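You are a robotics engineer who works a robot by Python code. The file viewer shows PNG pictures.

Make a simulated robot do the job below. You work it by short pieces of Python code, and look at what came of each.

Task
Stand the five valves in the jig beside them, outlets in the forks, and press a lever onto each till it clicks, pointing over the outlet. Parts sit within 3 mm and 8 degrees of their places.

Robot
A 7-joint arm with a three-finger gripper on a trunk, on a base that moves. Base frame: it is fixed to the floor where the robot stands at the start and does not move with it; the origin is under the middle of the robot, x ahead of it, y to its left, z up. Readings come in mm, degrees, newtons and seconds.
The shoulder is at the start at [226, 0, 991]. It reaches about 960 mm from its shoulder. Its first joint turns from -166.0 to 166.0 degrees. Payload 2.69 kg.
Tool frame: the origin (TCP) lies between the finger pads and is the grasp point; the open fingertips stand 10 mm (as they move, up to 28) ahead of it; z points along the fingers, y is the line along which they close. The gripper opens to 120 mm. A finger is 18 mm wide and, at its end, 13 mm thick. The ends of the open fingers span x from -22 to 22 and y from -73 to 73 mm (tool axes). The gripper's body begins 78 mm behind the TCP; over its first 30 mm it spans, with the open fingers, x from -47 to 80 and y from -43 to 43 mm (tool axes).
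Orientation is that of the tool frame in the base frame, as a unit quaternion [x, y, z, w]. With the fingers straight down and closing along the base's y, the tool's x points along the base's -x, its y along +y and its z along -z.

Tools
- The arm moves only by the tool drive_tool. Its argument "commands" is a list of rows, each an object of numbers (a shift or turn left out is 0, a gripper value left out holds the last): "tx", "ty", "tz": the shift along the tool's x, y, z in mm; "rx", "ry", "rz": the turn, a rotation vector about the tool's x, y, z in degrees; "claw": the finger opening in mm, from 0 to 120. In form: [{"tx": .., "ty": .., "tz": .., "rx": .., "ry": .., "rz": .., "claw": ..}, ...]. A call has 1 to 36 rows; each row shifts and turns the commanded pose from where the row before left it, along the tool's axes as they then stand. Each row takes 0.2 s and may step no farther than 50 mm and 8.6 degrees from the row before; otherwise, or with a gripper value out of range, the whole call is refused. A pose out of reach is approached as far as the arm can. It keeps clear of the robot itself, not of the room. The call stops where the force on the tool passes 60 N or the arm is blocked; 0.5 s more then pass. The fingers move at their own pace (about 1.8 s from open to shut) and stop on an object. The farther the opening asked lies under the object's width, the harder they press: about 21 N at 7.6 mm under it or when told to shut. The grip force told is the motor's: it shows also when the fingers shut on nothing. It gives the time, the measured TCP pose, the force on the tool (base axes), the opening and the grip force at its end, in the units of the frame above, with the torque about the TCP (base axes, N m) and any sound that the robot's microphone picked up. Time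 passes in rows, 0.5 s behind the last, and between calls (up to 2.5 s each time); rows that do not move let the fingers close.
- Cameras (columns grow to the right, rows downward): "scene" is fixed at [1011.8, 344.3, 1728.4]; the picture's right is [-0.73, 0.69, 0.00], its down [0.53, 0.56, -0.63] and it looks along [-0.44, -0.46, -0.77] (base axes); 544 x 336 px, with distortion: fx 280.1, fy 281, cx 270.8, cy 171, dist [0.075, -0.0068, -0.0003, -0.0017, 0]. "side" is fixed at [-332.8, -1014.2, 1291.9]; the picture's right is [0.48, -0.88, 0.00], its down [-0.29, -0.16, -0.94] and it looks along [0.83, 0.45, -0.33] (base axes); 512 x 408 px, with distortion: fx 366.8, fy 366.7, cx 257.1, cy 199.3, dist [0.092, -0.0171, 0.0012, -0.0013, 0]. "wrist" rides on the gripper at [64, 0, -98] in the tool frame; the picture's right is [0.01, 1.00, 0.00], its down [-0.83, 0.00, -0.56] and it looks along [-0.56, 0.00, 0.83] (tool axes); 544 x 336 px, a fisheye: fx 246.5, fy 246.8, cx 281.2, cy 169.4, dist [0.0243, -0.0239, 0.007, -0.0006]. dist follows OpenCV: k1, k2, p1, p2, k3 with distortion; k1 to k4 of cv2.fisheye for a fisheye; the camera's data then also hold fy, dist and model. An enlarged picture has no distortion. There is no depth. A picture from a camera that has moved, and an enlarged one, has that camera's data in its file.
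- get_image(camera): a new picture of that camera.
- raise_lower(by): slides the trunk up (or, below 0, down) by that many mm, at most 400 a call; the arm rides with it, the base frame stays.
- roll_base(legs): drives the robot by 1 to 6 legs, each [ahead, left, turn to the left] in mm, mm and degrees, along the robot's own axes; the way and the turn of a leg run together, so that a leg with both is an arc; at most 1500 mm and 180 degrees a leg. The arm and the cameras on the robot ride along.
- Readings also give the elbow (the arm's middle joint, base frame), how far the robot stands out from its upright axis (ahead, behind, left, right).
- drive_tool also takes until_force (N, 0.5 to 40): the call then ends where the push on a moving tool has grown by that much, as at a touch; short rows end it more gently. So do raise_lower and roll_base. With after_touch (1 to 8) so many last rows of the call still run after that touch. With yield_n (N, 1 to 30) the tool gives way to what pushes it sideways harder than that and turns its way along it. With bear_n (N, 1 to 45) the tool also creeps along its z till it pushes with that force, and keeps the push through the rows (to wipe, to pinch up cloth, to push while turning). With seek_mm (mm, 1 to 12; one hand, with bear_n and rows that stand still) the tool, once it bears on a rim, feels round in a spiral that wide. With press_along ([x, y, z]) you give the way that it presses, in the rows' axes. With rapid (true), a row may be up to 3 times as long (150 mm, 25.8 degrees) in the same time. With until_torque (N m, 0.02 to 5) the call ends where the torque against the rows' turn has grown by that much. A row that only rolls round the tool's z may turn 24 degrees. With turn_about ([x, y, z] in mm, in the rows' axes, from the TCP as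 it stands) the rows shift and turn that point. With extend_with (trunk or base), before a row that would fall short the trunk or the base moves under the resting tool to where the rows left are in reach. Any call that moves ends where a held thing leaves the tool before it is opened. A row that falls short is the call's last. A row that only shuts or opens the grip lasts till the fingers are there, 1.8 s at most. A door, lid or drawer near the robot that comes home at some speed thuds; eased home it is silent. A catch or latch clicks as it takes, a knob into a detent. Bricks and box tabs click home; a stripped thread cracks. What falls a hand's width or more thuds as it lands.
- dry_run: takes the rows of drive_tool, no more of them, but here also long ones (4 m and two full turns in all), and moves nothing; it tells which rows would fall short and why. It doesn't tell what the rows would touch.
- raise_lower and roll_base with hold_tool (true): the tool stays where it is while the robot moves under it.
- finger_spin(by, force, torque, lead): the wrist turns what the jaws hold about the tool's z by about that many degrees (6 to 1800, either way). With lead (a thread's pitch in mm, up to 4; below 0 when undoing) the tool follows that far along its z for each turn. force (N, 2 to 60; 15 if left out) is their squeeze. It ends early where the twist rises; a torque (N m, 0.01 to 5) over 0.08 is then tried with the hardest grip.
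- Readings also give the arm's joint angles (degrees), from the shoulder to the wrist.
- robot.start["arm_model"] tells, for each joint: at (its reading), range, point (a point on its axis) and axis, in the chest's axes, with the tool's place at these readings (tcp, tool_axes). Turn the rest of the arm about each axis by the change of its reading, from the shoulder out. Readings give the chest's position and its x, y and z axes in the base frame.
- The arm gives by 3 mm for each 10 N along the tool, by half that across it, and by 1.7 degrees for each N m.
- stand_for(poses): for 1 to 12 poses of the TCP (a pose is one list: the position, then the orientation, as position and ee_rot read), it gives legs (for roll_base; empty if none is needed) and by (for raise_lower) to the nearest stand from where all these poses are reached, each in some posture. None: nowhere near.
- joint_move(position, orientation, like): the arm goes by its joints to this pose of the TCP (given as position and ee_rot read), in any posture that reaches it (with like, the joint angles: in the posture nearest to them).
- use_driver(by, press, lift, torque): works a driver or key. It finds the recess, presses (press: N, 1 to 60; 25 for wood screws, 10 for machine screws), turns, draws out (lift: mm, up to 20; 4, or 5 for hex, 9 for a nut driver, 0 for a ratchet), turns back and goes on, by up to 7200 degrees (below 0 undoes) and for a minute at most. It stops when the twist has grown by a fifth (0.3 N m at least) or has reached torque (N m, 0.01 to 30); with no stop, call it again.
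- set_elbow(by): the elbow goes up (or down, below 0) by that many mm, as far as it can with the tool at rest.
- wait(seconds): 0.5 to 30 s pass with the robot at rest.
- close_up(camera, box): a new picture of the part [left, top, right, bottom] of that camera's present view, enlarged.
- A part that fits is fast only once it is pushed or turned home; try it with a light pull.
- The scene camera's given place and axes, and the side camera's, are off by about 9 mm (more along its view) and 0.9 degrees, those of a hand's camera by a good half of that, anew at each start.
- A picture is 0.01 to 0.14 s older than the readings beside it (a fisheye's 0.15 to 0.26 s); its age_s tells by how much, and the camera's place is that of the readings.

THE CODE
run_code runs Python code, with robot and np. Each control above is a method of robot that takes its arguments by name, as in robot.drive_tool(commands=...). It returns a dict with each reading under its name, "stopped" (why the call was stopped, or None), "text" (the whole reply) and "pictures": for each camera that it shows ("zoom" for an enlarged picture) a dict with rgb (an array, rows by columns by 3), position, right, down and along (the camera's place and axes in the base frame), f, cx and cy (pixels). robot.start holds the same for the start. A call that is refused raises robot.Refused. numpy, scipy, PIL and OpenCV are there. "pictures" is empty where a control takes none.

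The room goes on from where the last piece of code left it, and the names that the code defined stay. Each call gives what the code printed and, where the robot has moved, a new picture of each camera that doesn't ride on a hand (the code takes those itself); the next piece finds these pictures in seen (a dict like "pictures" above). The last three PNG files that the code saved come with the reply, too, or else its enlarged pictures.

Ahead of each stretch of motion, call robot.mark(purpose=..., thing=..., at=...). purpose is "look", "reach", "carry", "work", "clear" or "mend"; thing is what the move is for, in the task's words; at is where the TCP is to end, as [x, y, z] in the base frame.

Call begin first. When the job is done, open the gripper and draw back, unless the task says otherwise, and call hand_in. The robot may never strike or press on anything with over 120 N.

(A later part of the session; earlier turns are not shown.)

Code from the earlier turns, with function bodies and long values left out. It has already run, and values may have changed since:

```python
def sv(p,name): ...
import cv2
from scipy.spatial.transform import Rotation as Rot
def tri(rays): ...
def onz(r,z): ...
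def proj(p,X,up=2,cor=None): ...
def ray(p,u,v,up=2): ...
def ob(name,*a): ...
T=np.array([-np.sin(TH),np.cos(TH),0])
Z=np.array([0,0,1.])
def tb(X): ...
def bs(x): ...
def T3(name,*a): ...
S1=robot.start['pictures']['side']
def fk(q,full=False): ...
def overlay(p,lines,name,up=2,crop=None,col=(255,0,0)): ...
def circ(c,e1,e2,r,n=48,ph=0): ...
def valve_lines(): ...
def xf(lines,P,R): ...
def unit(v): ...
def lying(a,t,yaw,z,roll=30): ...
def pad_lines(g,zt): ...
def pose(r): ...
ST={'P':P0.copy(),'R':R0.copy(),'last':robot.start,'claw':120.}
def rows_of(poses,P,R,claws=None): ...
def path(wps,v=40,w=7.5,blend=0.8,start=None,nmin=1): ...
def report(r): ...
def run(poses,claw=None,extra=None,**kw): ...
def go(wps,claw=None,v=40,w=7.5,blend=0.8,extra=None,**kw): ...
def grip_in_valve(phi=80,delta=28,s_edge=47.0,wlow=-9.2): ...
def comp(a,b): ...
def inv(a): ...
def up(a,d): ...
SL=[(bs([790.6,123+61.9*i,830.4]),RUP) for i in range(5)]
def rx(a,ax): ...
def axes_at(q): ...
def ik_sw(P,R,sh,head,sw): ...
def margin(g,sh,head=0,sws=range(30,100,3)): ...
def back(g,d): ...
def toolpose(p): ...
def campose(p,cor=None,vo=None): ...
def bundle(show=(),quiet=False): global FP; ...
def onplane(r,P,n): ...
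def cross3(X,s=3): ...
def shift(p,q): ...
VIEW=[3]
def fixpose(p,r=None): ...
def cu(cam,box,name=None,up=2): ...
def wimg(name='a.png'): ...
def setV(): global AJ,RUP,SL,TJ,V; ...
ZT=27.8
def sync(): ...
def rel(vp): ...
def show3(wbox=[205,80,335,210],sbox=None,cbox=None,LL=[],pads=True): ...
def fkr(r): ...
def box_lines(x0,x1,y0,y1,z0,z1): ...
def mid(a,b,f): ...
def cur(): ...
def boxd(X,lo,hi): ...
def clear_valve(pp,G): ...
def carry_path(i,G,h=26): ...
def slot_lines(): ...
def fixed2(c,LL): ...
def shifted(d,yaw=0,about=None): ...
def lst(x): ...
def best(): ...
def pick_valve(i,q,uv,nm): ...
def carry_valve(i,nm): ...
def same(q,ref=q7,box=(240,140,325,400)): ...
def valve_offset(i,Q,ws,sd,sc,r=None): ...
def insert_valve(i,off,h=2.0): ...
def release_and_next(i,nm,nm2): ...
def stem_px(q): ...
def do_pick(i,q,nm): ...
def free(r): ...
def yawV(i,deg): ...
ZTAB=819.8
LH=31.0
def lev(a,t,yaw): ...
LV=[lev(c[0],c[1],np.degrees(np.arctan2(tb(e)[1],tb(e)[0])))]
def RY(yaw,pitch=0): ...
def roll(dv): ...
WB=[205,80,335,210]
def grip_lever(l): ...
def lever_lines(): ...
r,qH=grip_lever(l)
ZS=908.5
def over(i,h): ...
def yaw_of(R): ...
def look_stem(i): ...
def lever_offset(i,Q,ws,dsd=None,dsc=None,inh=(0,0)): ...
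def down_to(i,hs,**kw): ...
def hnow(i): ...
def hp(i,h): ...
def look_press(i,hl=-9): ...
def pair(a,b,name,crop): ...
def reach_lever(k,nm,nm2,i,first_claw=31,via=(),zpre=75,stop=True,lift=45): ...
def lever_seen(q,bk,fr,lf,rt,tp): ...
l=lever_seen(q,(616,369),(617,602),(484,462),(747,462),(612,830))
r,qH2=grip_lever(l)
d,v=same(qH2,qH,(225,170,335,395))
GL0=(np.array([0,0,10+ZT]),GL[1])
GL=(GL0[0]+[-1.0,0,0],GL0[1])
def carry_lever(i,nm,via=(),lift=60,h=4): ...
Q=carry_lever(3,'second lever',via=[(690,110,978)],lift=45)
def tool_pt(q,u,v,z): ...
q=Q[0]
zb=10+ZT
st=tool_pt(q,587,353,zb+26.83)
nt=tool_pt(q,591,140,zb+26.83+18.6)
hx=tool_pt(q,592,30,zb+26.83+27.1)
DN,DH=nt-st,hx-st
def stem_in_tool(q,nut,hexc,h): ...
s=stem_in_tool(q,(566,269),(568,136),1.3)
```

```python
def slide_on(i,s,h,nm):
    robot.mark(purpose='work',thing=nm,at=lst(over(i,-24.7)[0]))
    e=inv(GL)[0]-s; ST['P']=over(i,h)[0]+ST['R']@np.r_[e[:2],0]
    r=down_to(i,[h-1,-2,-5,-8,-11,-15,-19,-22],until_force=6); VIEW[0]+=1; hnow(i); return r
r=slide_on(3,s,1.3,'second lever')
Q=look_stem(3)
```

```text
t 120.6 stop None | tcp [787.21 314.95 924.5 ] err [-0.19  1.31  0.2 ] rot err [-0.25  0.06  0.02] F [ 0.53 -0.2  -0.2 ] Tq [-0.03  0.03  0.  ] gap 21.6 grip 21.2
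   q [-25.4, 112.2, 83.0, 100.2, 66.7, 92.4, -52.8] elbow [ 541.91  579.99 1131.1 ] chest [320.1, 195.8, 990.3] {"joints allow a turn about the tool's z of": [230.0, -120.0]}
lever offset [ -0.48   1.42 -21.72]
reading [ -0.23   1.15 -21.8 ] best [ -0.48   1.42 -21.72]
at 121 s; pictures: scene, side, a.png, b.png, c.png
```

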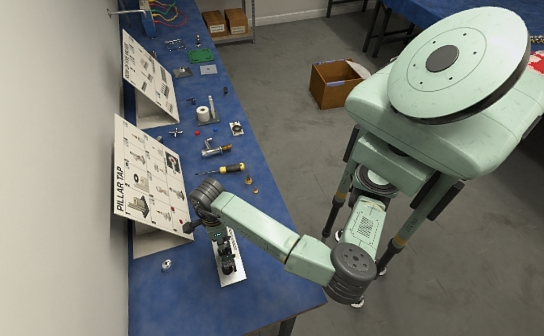

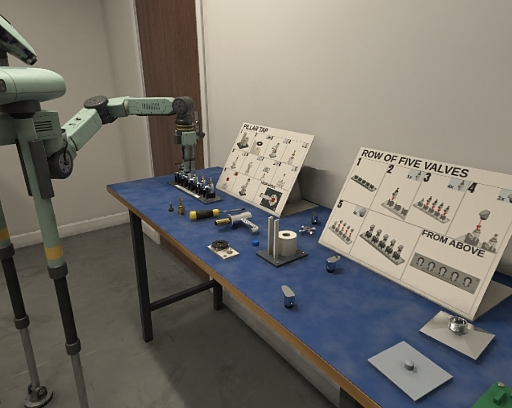

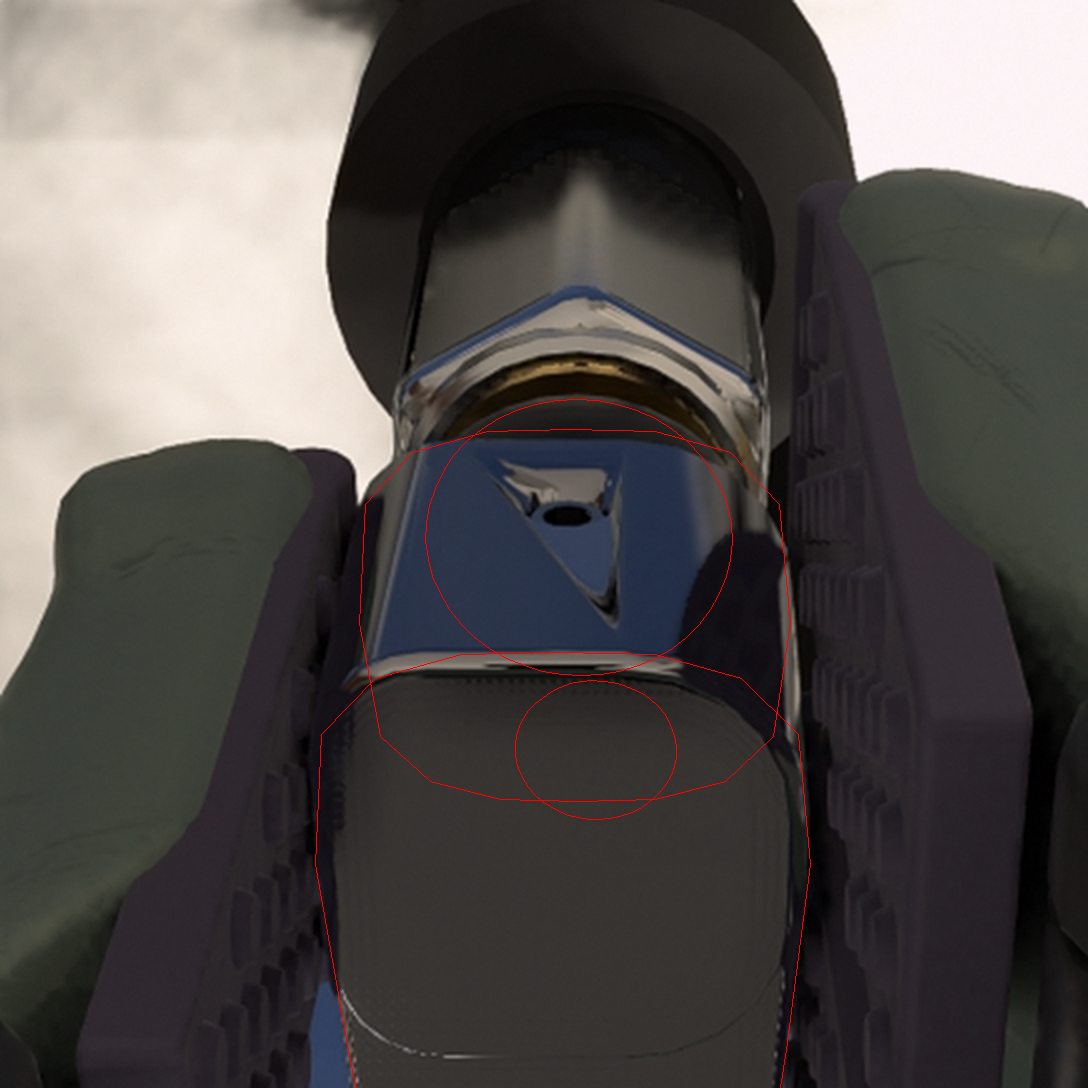

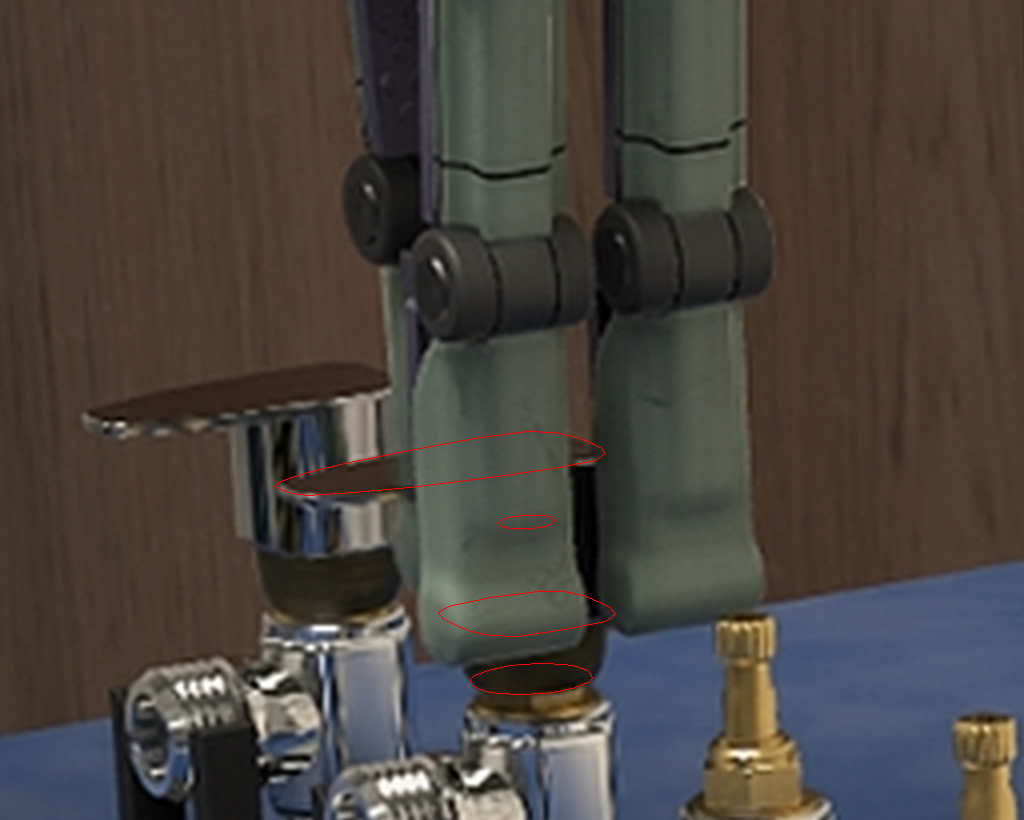

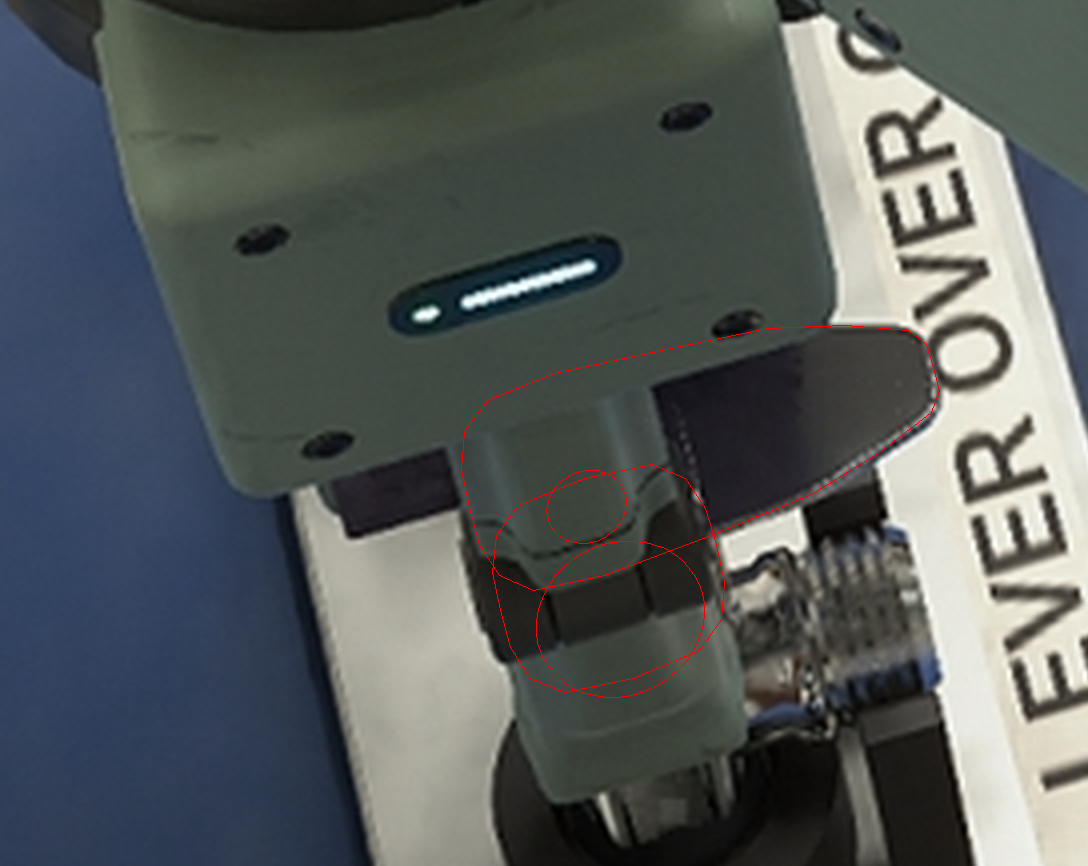

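```python
r=down_to(3,[-24,-26.5,-29,-31.5,-33.5],until_force=30); VIEW[0]+=1; hnow(3)
Q=look_press(3,-24.7)
```

```text
t 122.0 stop None | tcp [786.44 313.5  920.7 ] err [-0.95 -0.14  7.9 ] rot err [-0.2  -0.16  0.27] F [ 0.19  1.51 14.6 ] Tq [ 0.06  0.04 -0.02] gap 20.9 grip 20.0
   q [-25.4, 111.8, 83.4, 100.7, 67.3, 91.8, -53.0] elbow [ 547.17  580.74 1126.9 ] chest [320.1, 196.4, 990.5] {"joints allow a turn about the tool's z of": [230.0, -120.0], 'heard': 'snap'}
lever offset [ -0.6    0.67 -26.09]
at 122 s; pictures: scene, side, a.png, b.png, c.png
```

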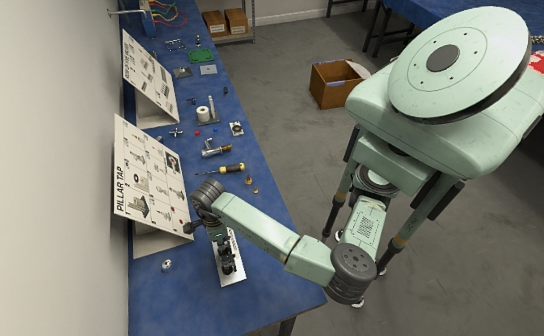

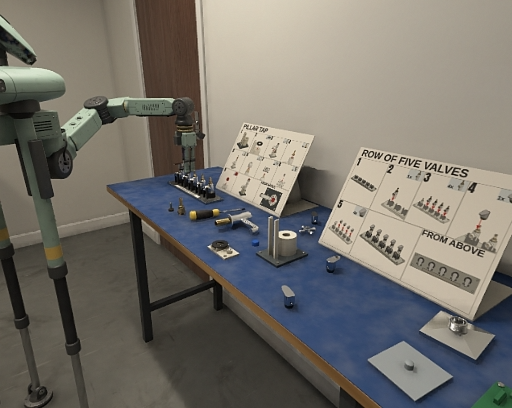

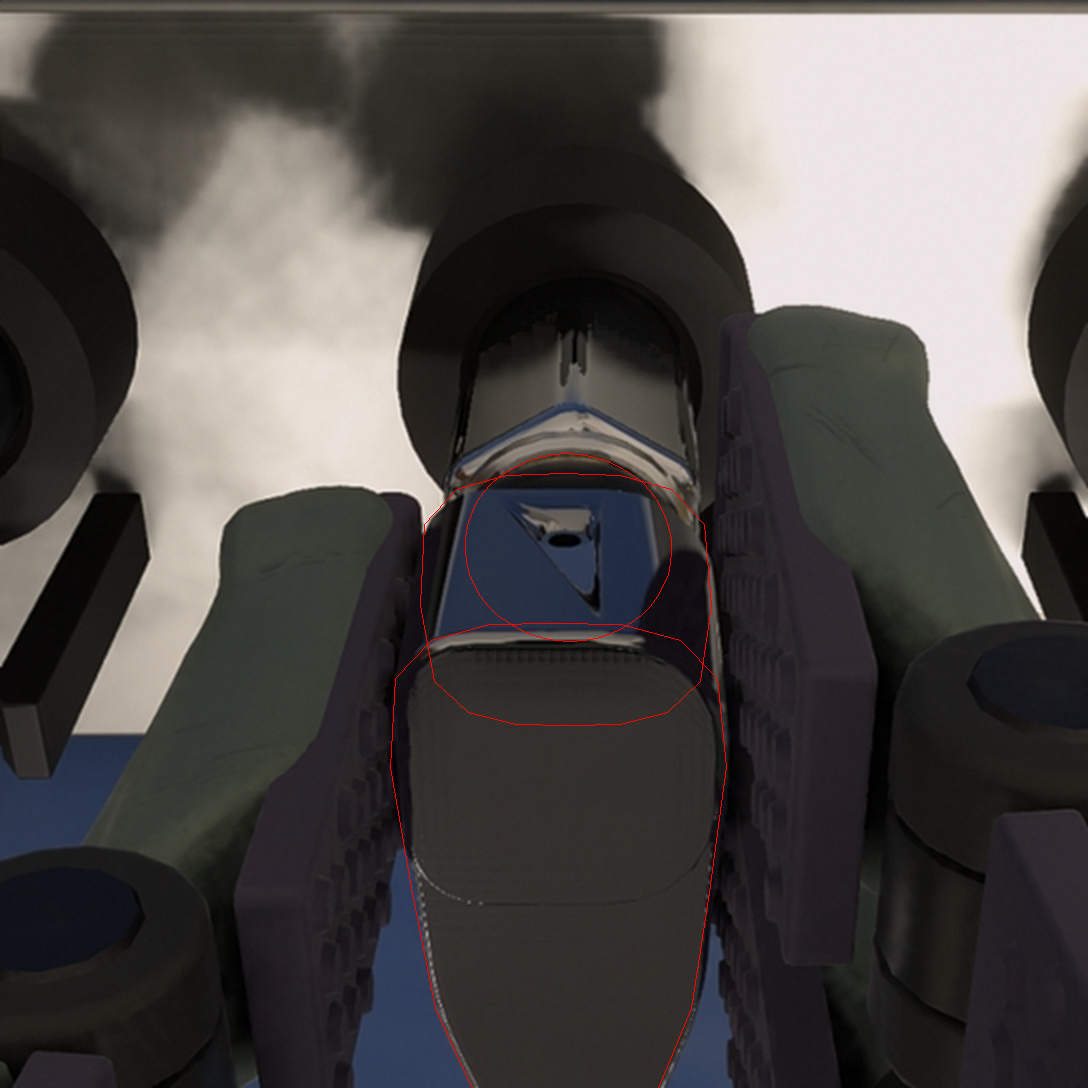

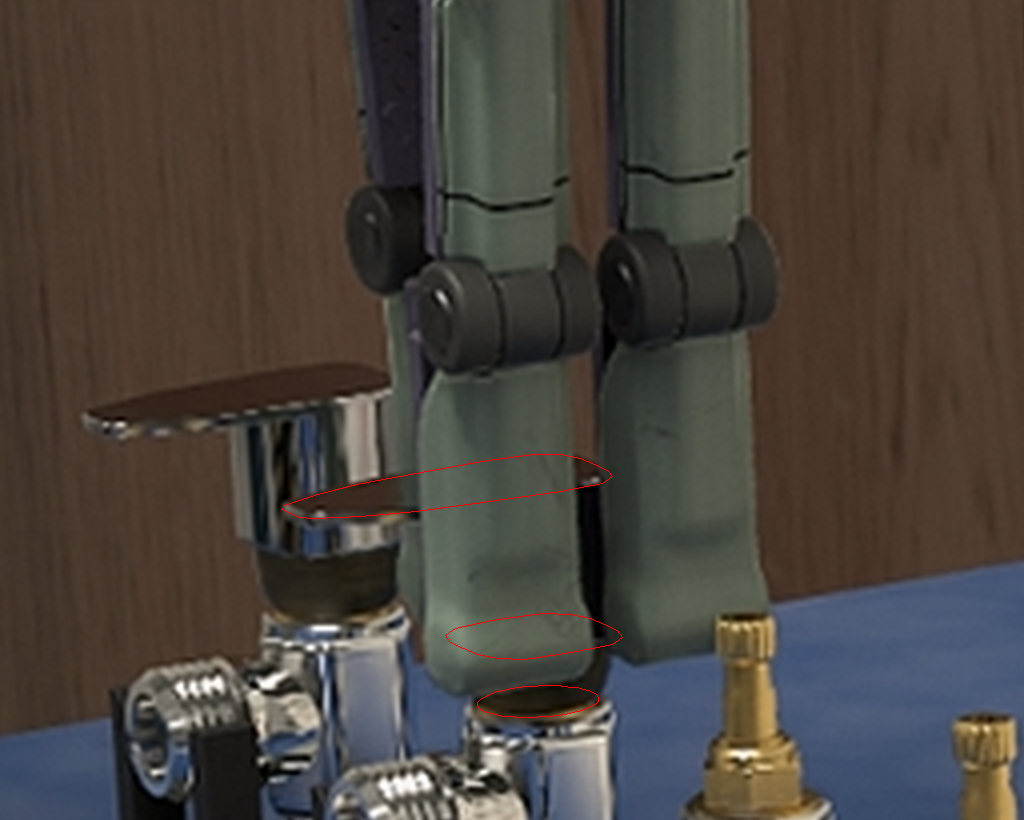

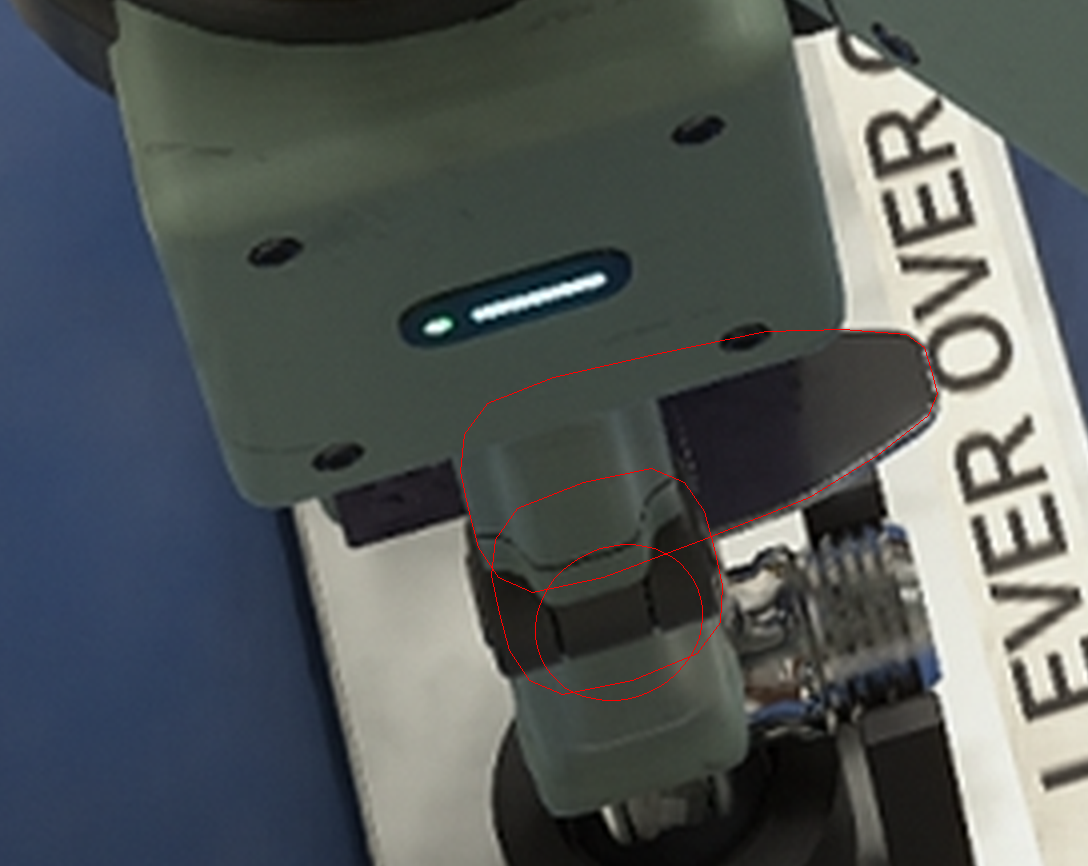

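```python
def pull_check(i):
    u,v=proj(S1,SL[i][0]+45*Z,1); box=[u-32,v-26,u+32,v+26]
    b0=cu('side',box)
    r=run([hp(i,-26),hp(i,-22)],extra=[{'tx':0}]); b1=cu('side',box)
    x,y=proj(b0,SL[i][0]+41*Z+27*SL[i][1][:,0],1).astype(int)
    d,v=same(b1,b0,(x-6,y-18,x+8,y+14)); print('outlet moved',d,v); pair(b0,b1,'d.png',(150,70,350,300))
    r=run([hp(i,-24.5),hp(i,-26)])
    return -12<d[1]<=-3
ok=pull_check(3)
if ok:
    robot.mark(purpose='clear',thing='second lever',at=lst(over(3,30)[0]))
    r=run([],extra=[{'claw':31}])
    r=go([hp(3,30)],v=22,blend=0.6)
    GL=GL0
    robot.mark(purpose='reach',thing='third lever',at=lst(comp(LV[2],GL)[0]))
    r=roll(-420*T); ST['P'],ST['R']=best()
```

```text
t 122.8 stop None | tcp [786.18 313.6  924.4 ] err [-1.22 -0.04  0.1 ] rot err [-0.36  0.04  0.13] F [ 0.58 -0.07 -1.3 ] Tq [-0.06 -0.04 -0.03] gap 21.2 grip 21.2
   q [-25.5, 112.2, 82.9, 100.4, 66.6, 92.3, -52.8] elbow [ 541.87  581.29 1127.5 ] chest [320.7, 194.4, 990.9] {"joints allow a turn about the tool's z of": [230.0, -120.0]}
outlet moved [53 26] 0.8514181971549988
t 123.5 stop None | tcp [786.75 314.74 921.  ] err [-0.64  1.11  0.7 ] rot err [-0.25  0.06  0.13] F [-0.44  0.24 -1.5 ] Tq [ 0.   -0.01 -0.01] gap 21.2 grip 20.8
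   q [-25.5, 112.0, 83.3, 100.7, 66.9, 92.0, -53.0] elbow [ 542.43  581.98 1129.6 ] chest [320.7, 194.5, 991.0] {"joints allow a turn about the tool's z of": [230.0, -120.0]}
at 123 s; pictures: scene, side, d.png
```

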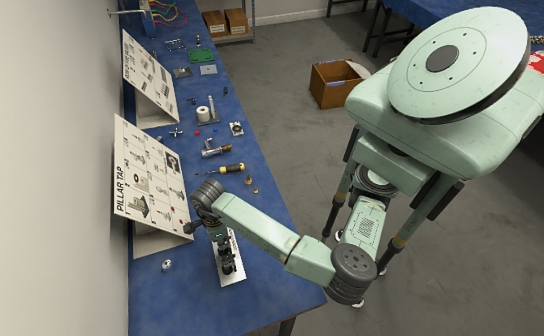

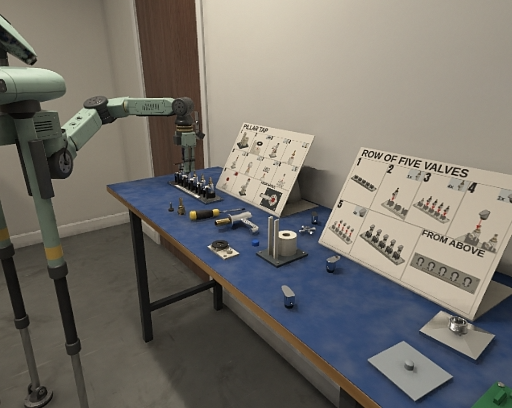

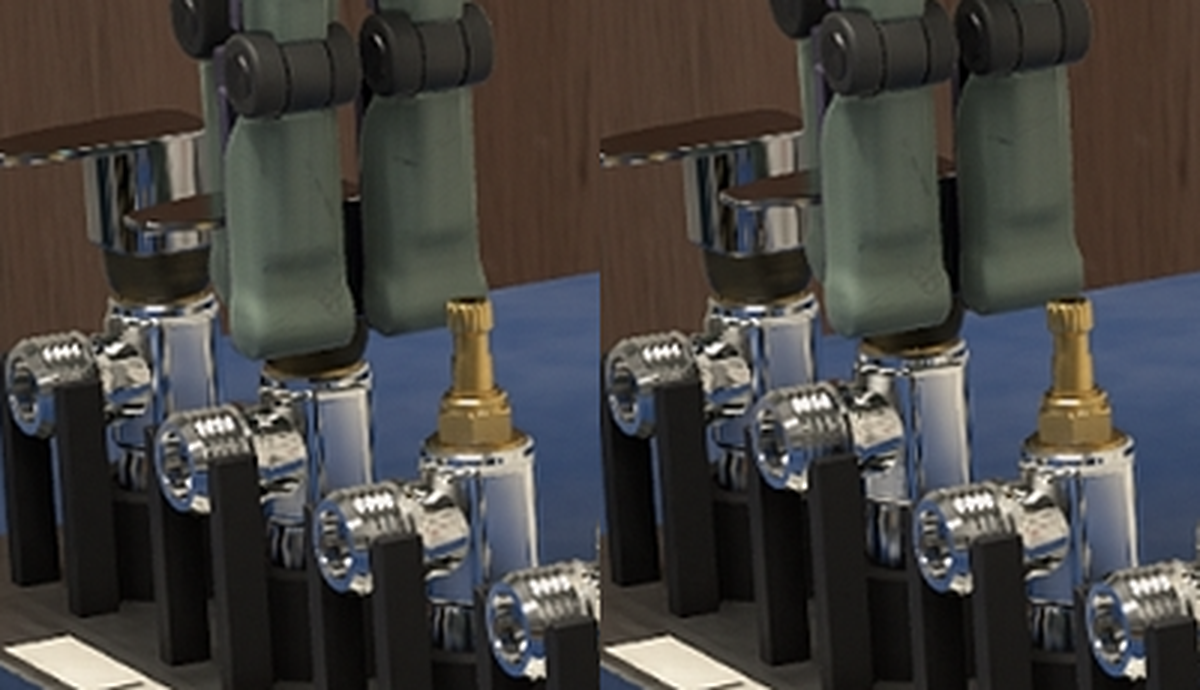

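```python
def pull_check(i):
    u,v=proj(S1,SL[i][0]+45*Z,1); box=[u-32,v-26,u+32,v+26]
    b0=cu('side',box)
    r=run([hp(i,-26),hp(i,-22)],extra=[{'tx':0}]); b1=cu('side',box)
    x,y=proj(b0,SL[i][0]+41*Z+27*SL[i][1][:,0],1).astype(int)
    m=cv2.matchTemplate(b1['rgb'][y-34:y+20,x-11:x+13],b0['rgb'][y-18:y+14,x-6:x+8],cv2.TM_CCOEFF_NORMED); _,v,_,l=cv2.minMaxLoc(m); d=np.array(l)-[5,16]
    print('outlet moved',d,v); pair(b0,b1,'d.png',(150,70,350,300))
    r=run([hp(i,-24.5),hp(i,-26.3)])
    return -14<d[1]<=-3
robot.mark(purpose='clear',thing='second lever',at=lst(over(3,30)[0]))
r=run([],extra=[{'claw':31}])
r=go([hp(3,30)],v=22,blend=0.6)
GL=GL0; g=comp(LV[2],GL)
robot.mark(purpose='reach',thing='third lever',at=lst(g[0]))
r=roll(-420*T); ST['P'],ST['R']=best()
y1=yaw_of(g[1])
pp=path([(bs([845,-255,972]),RY(y1*.62)),(g[0]+85*Z,g[1]),up(g,33)],v=[40,35,20],w=8.4,blend=0.8)
d=robot.dry_run(commands=rows_of(pp,*cur()))['text']; print(len(pp),d); assert 'every row' in d and r['stopped'] is None
r=run(pp,claw=44,extra=[{'tx':0},{'tx':0}]); VIEW[0]+=1
q=cu('wrist',WB); overlay(q,xf(lever_lines(),*LV[2]),'a.png')
top=np.r_[SL[3][0][:2],ZS]; fixed2(top-15*Z,xf(lever_lines(),top-24.7*Z,SL[3][1])+xf(valve_lines(),*up(SL[3],0.6))[-3:-1]);
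```

```text
t 124.0 stop None | tcp [786.7  314.61 921.  ] err [-0.69  0.97  0.7 ] rot err [-0.25  0.06  0.13] F [ 0.12 -0.5   0.3 ] Tq [-0.01  0.04 -0.03] gap 31.5 grip 0.1
   q [-25.5, 112.0, 83.3, 100.7, 66.9, 92.0, -53.0] elbow [ 542.43  581.98 1129.6 ] chest [320.6, 194.5, 991.0] {'mean force': [0.35, -0.45, -0.51], "joints allow a turn about the tool's z of": [230.0, -120.0]}
t 125.3 stop None | tcp [787.09 314.23 977.6 ] err [-0.3  0.6  1.3] rot err [-0.36  0.04  0.13] F [0.28 0.35 0.2 ] Tq [ 0.01 -0.    0.01] gap 31.5 grip 0.0
   q [-24.8, 115.8, 79.3, 95.8, 62.8, 96.8, -51.1] elbow [ 539.03  571.86 1153.8 ] chest [320.6, 194.5, 991.0] {"joints allow a turn about the tool's z of": [230.0, -120.0]}
t 129.1 stop None | tcp [ 787.6  -102.53  976.8 ] err [-0.56  2.13  0.5 ] rot err [-0.14  0.09  0.38] F [0.  0.  0.9] Tq [-0.    0.01  0.04] gap 31.5 grip 0.1
   q [-24.8, 115.8, 79.4, 95.7, 62.8, 96.9, -51.0] elbow [ 536.01  152.71 1152.5 ] chest [147.5, -186.3, 990.0] {}
20 every row is in reach
t 133.5 stop None | tcp [ 933.57 -287.07  892.2 ] err [-0.43  0.06  1.6 ] rot err [ 0.13 -0.34 -0.17] F [-0.33  0.73  0.  ] Tq [-0.02 -0.02 -0.05] gap 44.7 grip 0.0
   q [18.2, 101.0, 86.2, 49.9, 84.2, 99.9, 81.1] elbow [ 657.33  -65.73 1064.6 ] chest [147.4, -186.4, 990.2] {'mean force': [-0.05, -0.04, 0.02], "joints allow a turn about the tool's z of": [90.0, -250.0]}
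at 134 s; pictures: scene, side, a.png, b.png, c.png
```

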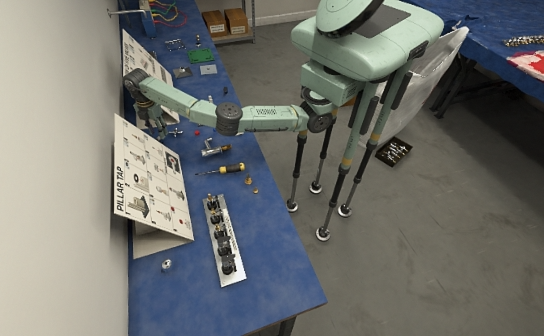

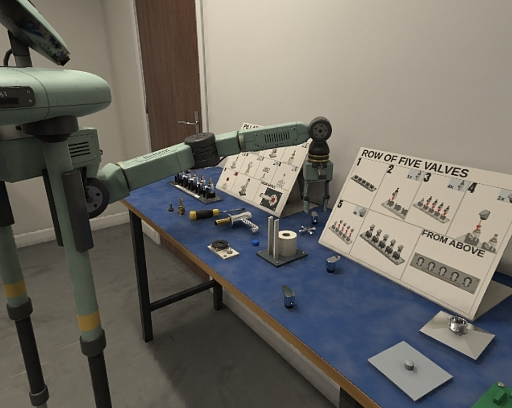

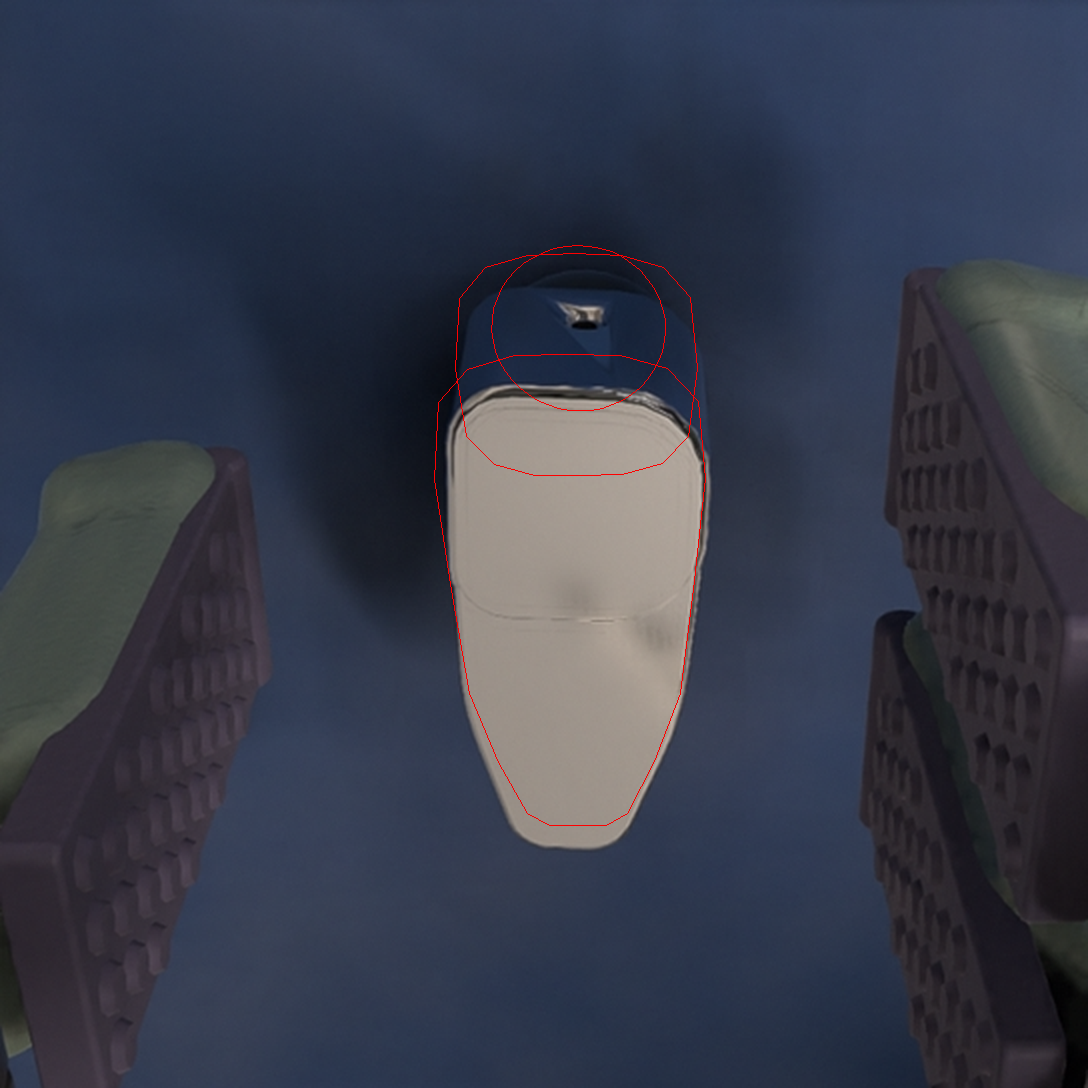

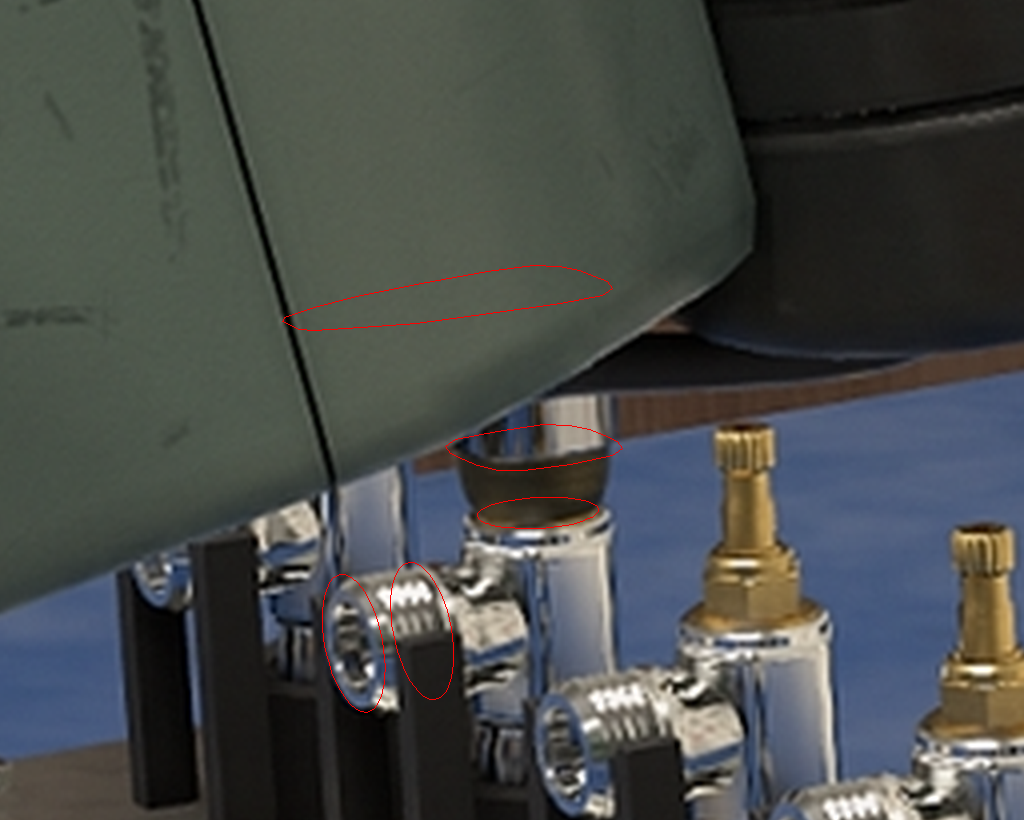

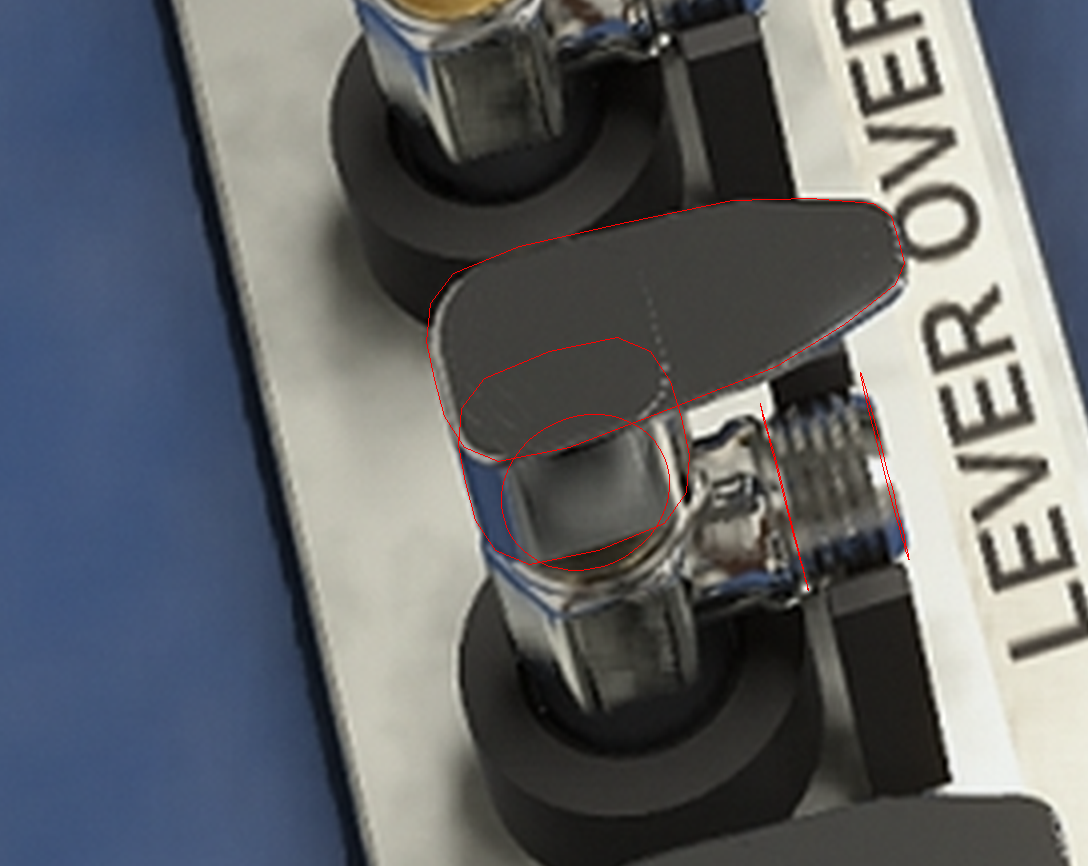

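```python
def take_lever(q,*pts):
    global GL
    GL=GL0; l=lever_seen(q,*pts); r,qh=grip_lever(l); overlay(qh,xf(lever_lines(),*comp(toolpose(qh),inv(GL))),'e.png')
    d,v=same(qh,qH,(225,170,335,395)); print('in hand',d,v)
    assert v>0.7 and np.abs(d).max()<14 and 20<r['finger_gap']<22.5
    GL=(GL0[0]+[0.3-0.185*d[1],0,0],GL0[1])
take_lever(q,(579,385),(576,620),(446,478),(710,483),(570,849))
Q=carry_lever(2,'third lever',via=[(835,-255,965),(788,-90,980)],lift=55,h=5)
```

```text
dz by size 0.0417211152569049 by readings 0.9367140005924739
len 20.669038148698345 width 20.74943096054626 tip 33.87512887175239 centre [ 934.87 -284.95  851.2 ] yaw 52.17854325206433
t 135.7 stop None | tcp [ 934.49 -286.2   856.6 ] err [-0.37 -1.25 -1.  ] rot err [-0.41 -0.03  0.25] F [1.23 0.67 0.7 ] Tq [ 0.   -0.03 -0.02] gap 21.2 grip 21.1
   q [16.6, 98.2, 87.1, 52.7, 85.0, 96.9, 82.0] elbow [ 659.25  -55.73 1043.8 ] chest [147.5, -186.4, 990.2] {'mean force': [-0.02, -0.11, -0.14], "joints allow a turn about the tool's z of": [90.0, -250.0]}
in hand [1 9] 0.9415794610977173
22 every row is in reach
t 140.6 stop None | tcp [787.58 251.79 950.3 ] err [-0.23  0.16 -1.  ] rot err [-0.25  0.06 -0.09] F [-0.46 -0.43 -0.2 ] Tq [ 0.   -0.01  0.03] gap 21.2 grip 20.9
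   q [-48.3, 106.4, 80.6, 75.1, 76.0, 103.0, -5.3] elbow [ 439.86  249.84 1097.  ] chest [147.2, -184.8, 989.9] {'mean force': [0.24, 0.48, -0.71], "joints allow a turn about the tool's z of": [170.0, -170.0]}
reading [-0.27 -0.    4.  ] best [-0.04  0.29  4.13]
at 141 s; pictures: scene, side, a.png, b.png, c.png
```

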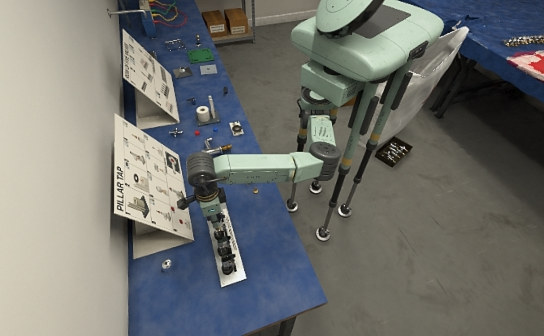

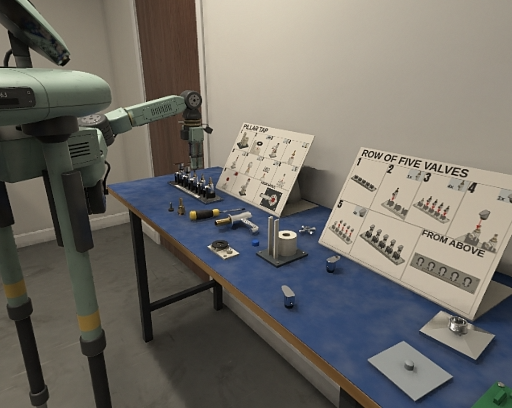

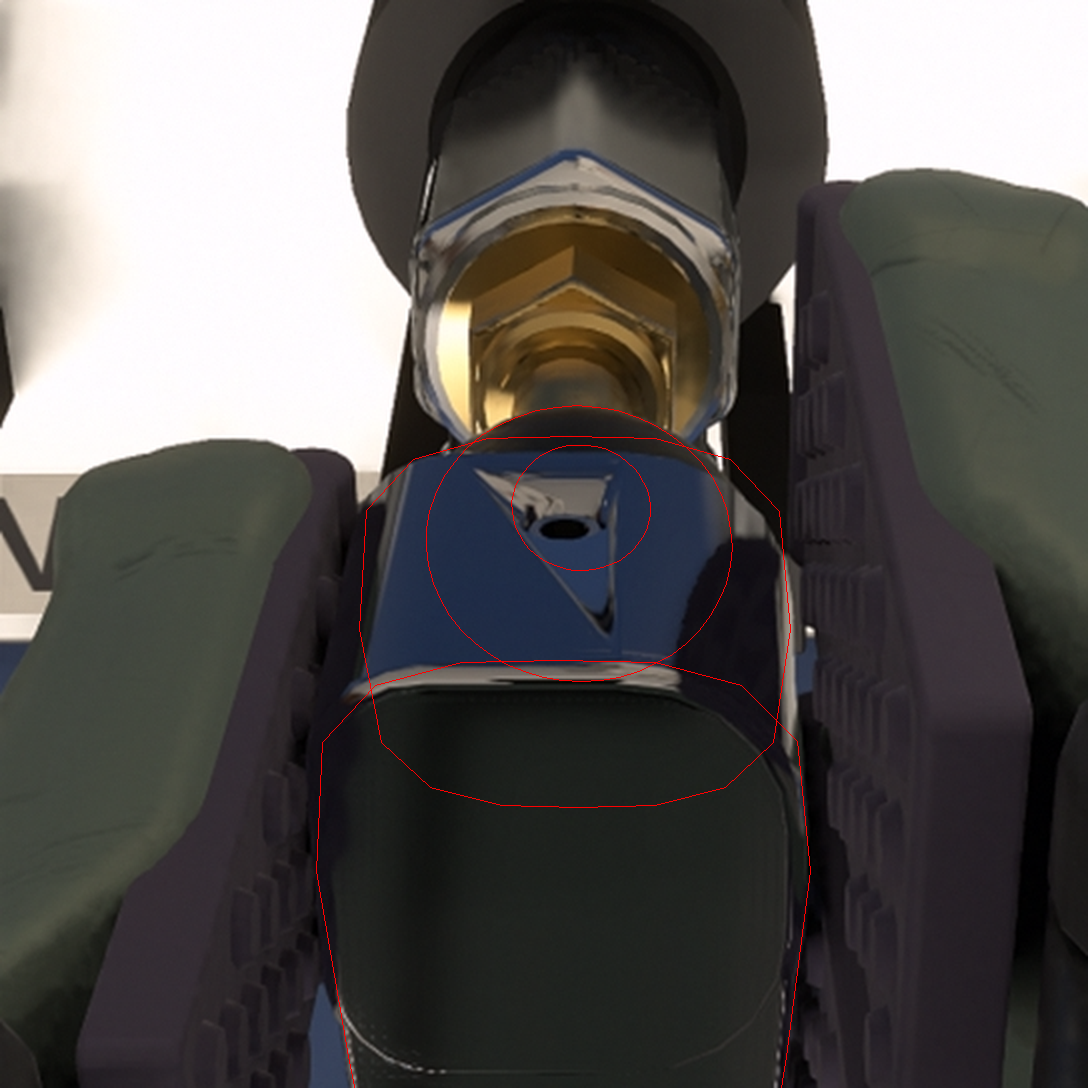

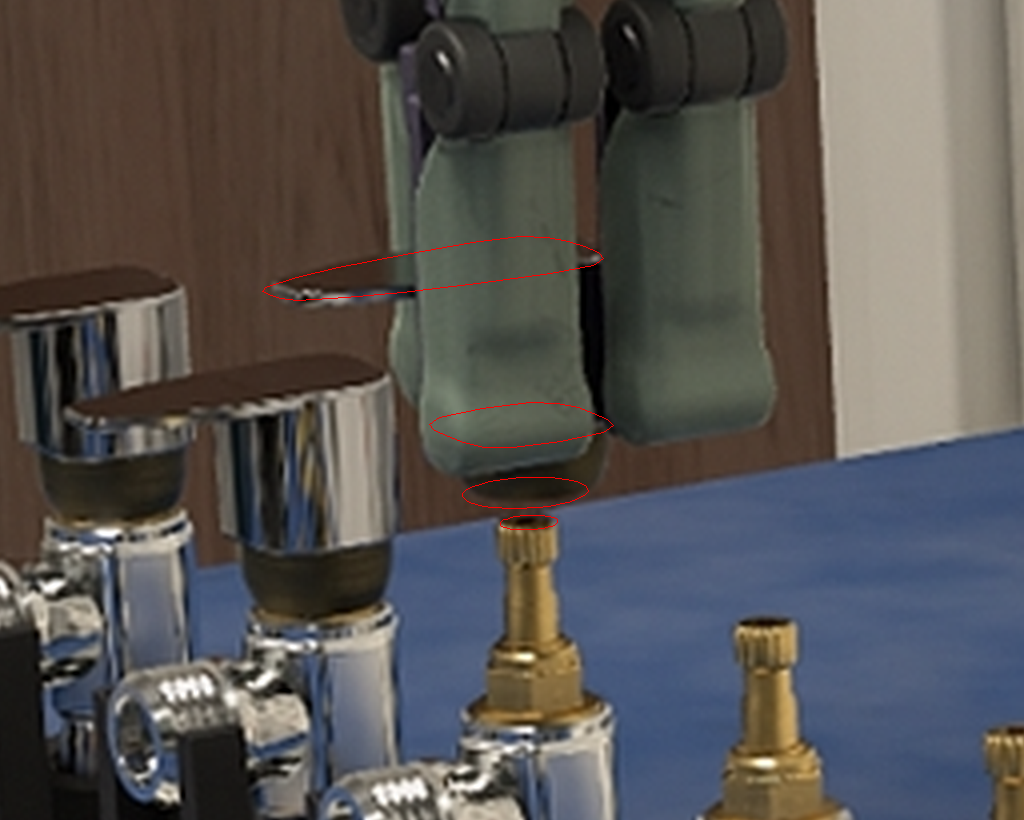

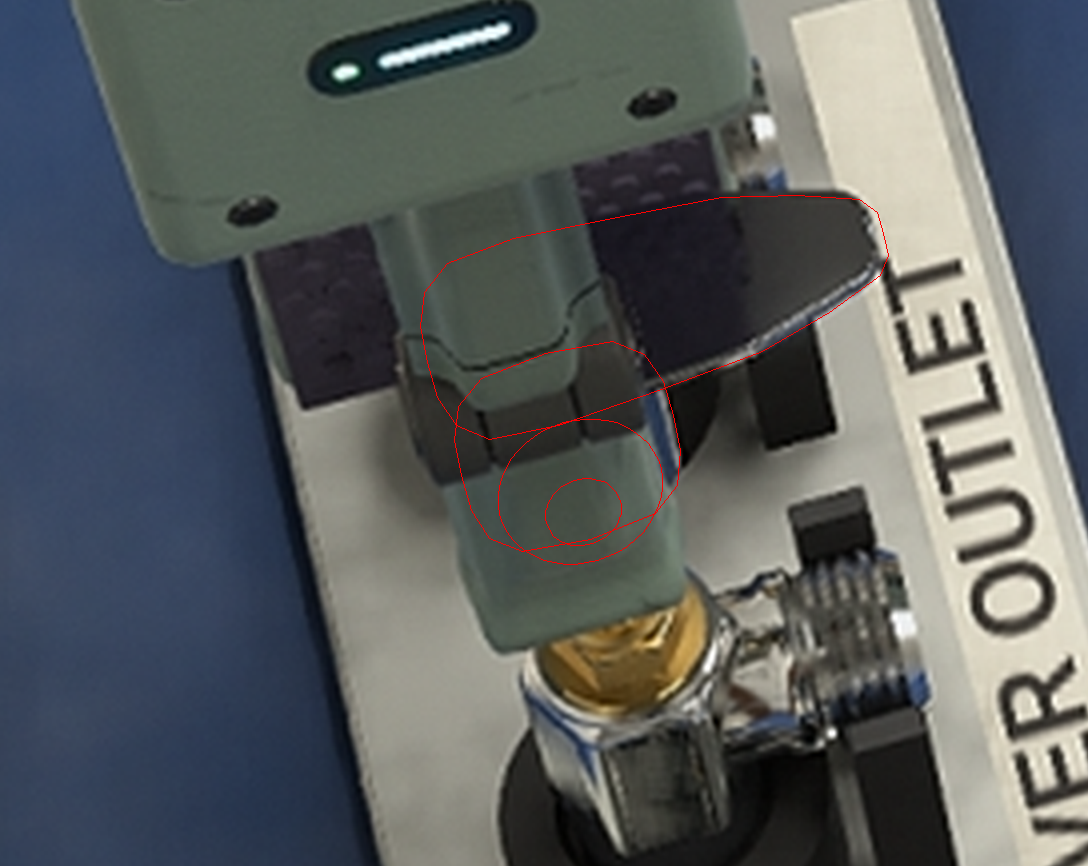

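```python
s=stem_in_tool(Q[0],(575,281),(577,149),3.8); print('bore - stem in tool',inv(GL)[0]-s)
def fit_lever(i,s,h,nm):
    r=slide_on(i,s,h,nm)
    if r['stopped']: look_stem(i); return False
    r=down_to(i,[-24,-26.5,-29,-31.5,-33.5],until_force=30); VIEW[0]+=1; hnow(i)
    if 'snap' not in str(r.get('heard')): look_press(i,-24.7); return False
    look_press(i,-24.7)
    return pull_check(i)
ok=fit_lever(2,s,3.8,'third lever'); print(ok)
```

```text
[-2.27 -0.65 41.6 ] [-1.91 -0.65 41.6 ]
bore - stem in tool [ 0.79  0.65 -3.8 ]
t 142.4 stop stopped in row 7: the force on the tool changed by as much as was asked; the commanded pose now lies on the row's line, as far along as the tool got | tcp [785.51 252.72 936.2 ] err [-2.3   1.08 11.9 ] rot err [-0.25  0.06 -0.09] F [ 0.5  -1.09  1.3 ] Tq [-0.01 -0.   -0.04] gap 21.2 grip 20.7
   q [-49.1, 105.3, 81.2, 76.7, 76.6, 101.8, -5.7] elbow [ 434.97  254.76 1089.8 ] chest [147.1, -184.8, 989.8] {"joints allow a turn about the tool's z of": [170.0, -170.0], 'stopped in row 7': "the force on the tool changed by as much as was asked; the commanded pose now lies on the row's line, as far along as the tool got"}
time_s: 142.4
position: [819.5, -96.5, 936.2]
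ee_rot: [0.977, -0.213, -0.001, 0.002]
ft_force: [0.0, -1.2, 1.3]
ft_torque: [-0.01, 0.0, -0.04]
finger_gap: 21.2
grip_force: 20.7
joint angles: [-49.1, 105.3, 81.2, 76.7, 76.6, 101.8, -5.7]
elbow: [501.5, 51.0, 1089.8]
joints allow a turn about the tool's z of: [170.0, -170.0]
trunk travel left (down, up): [-567.0, 46.0]
robot x, y, heading: [20.8, -185.6, -0.3]
stands out: [883.0, 306.0, 307.0, 306.0]
chest position: [147.1, -184.8, 989.8]
chest axes: [[1.0, -0.004, 0.0001], [0.004, 1.0, 0.0], [-0.0001, 0.0, 1.0]]
stopped in row 7: the force on the tool changed by as much as was asked; the commanded pose now lies on the row's line, as far along as the tool got
lever offset [ -2.02   1.22 -10.14]
reading [ -2.34   0.92 -10.1 ] best [ -2.02   1.22 -10.14]
False
at 142 s; pictures: scene, side, a.png, b.png, c.png
```

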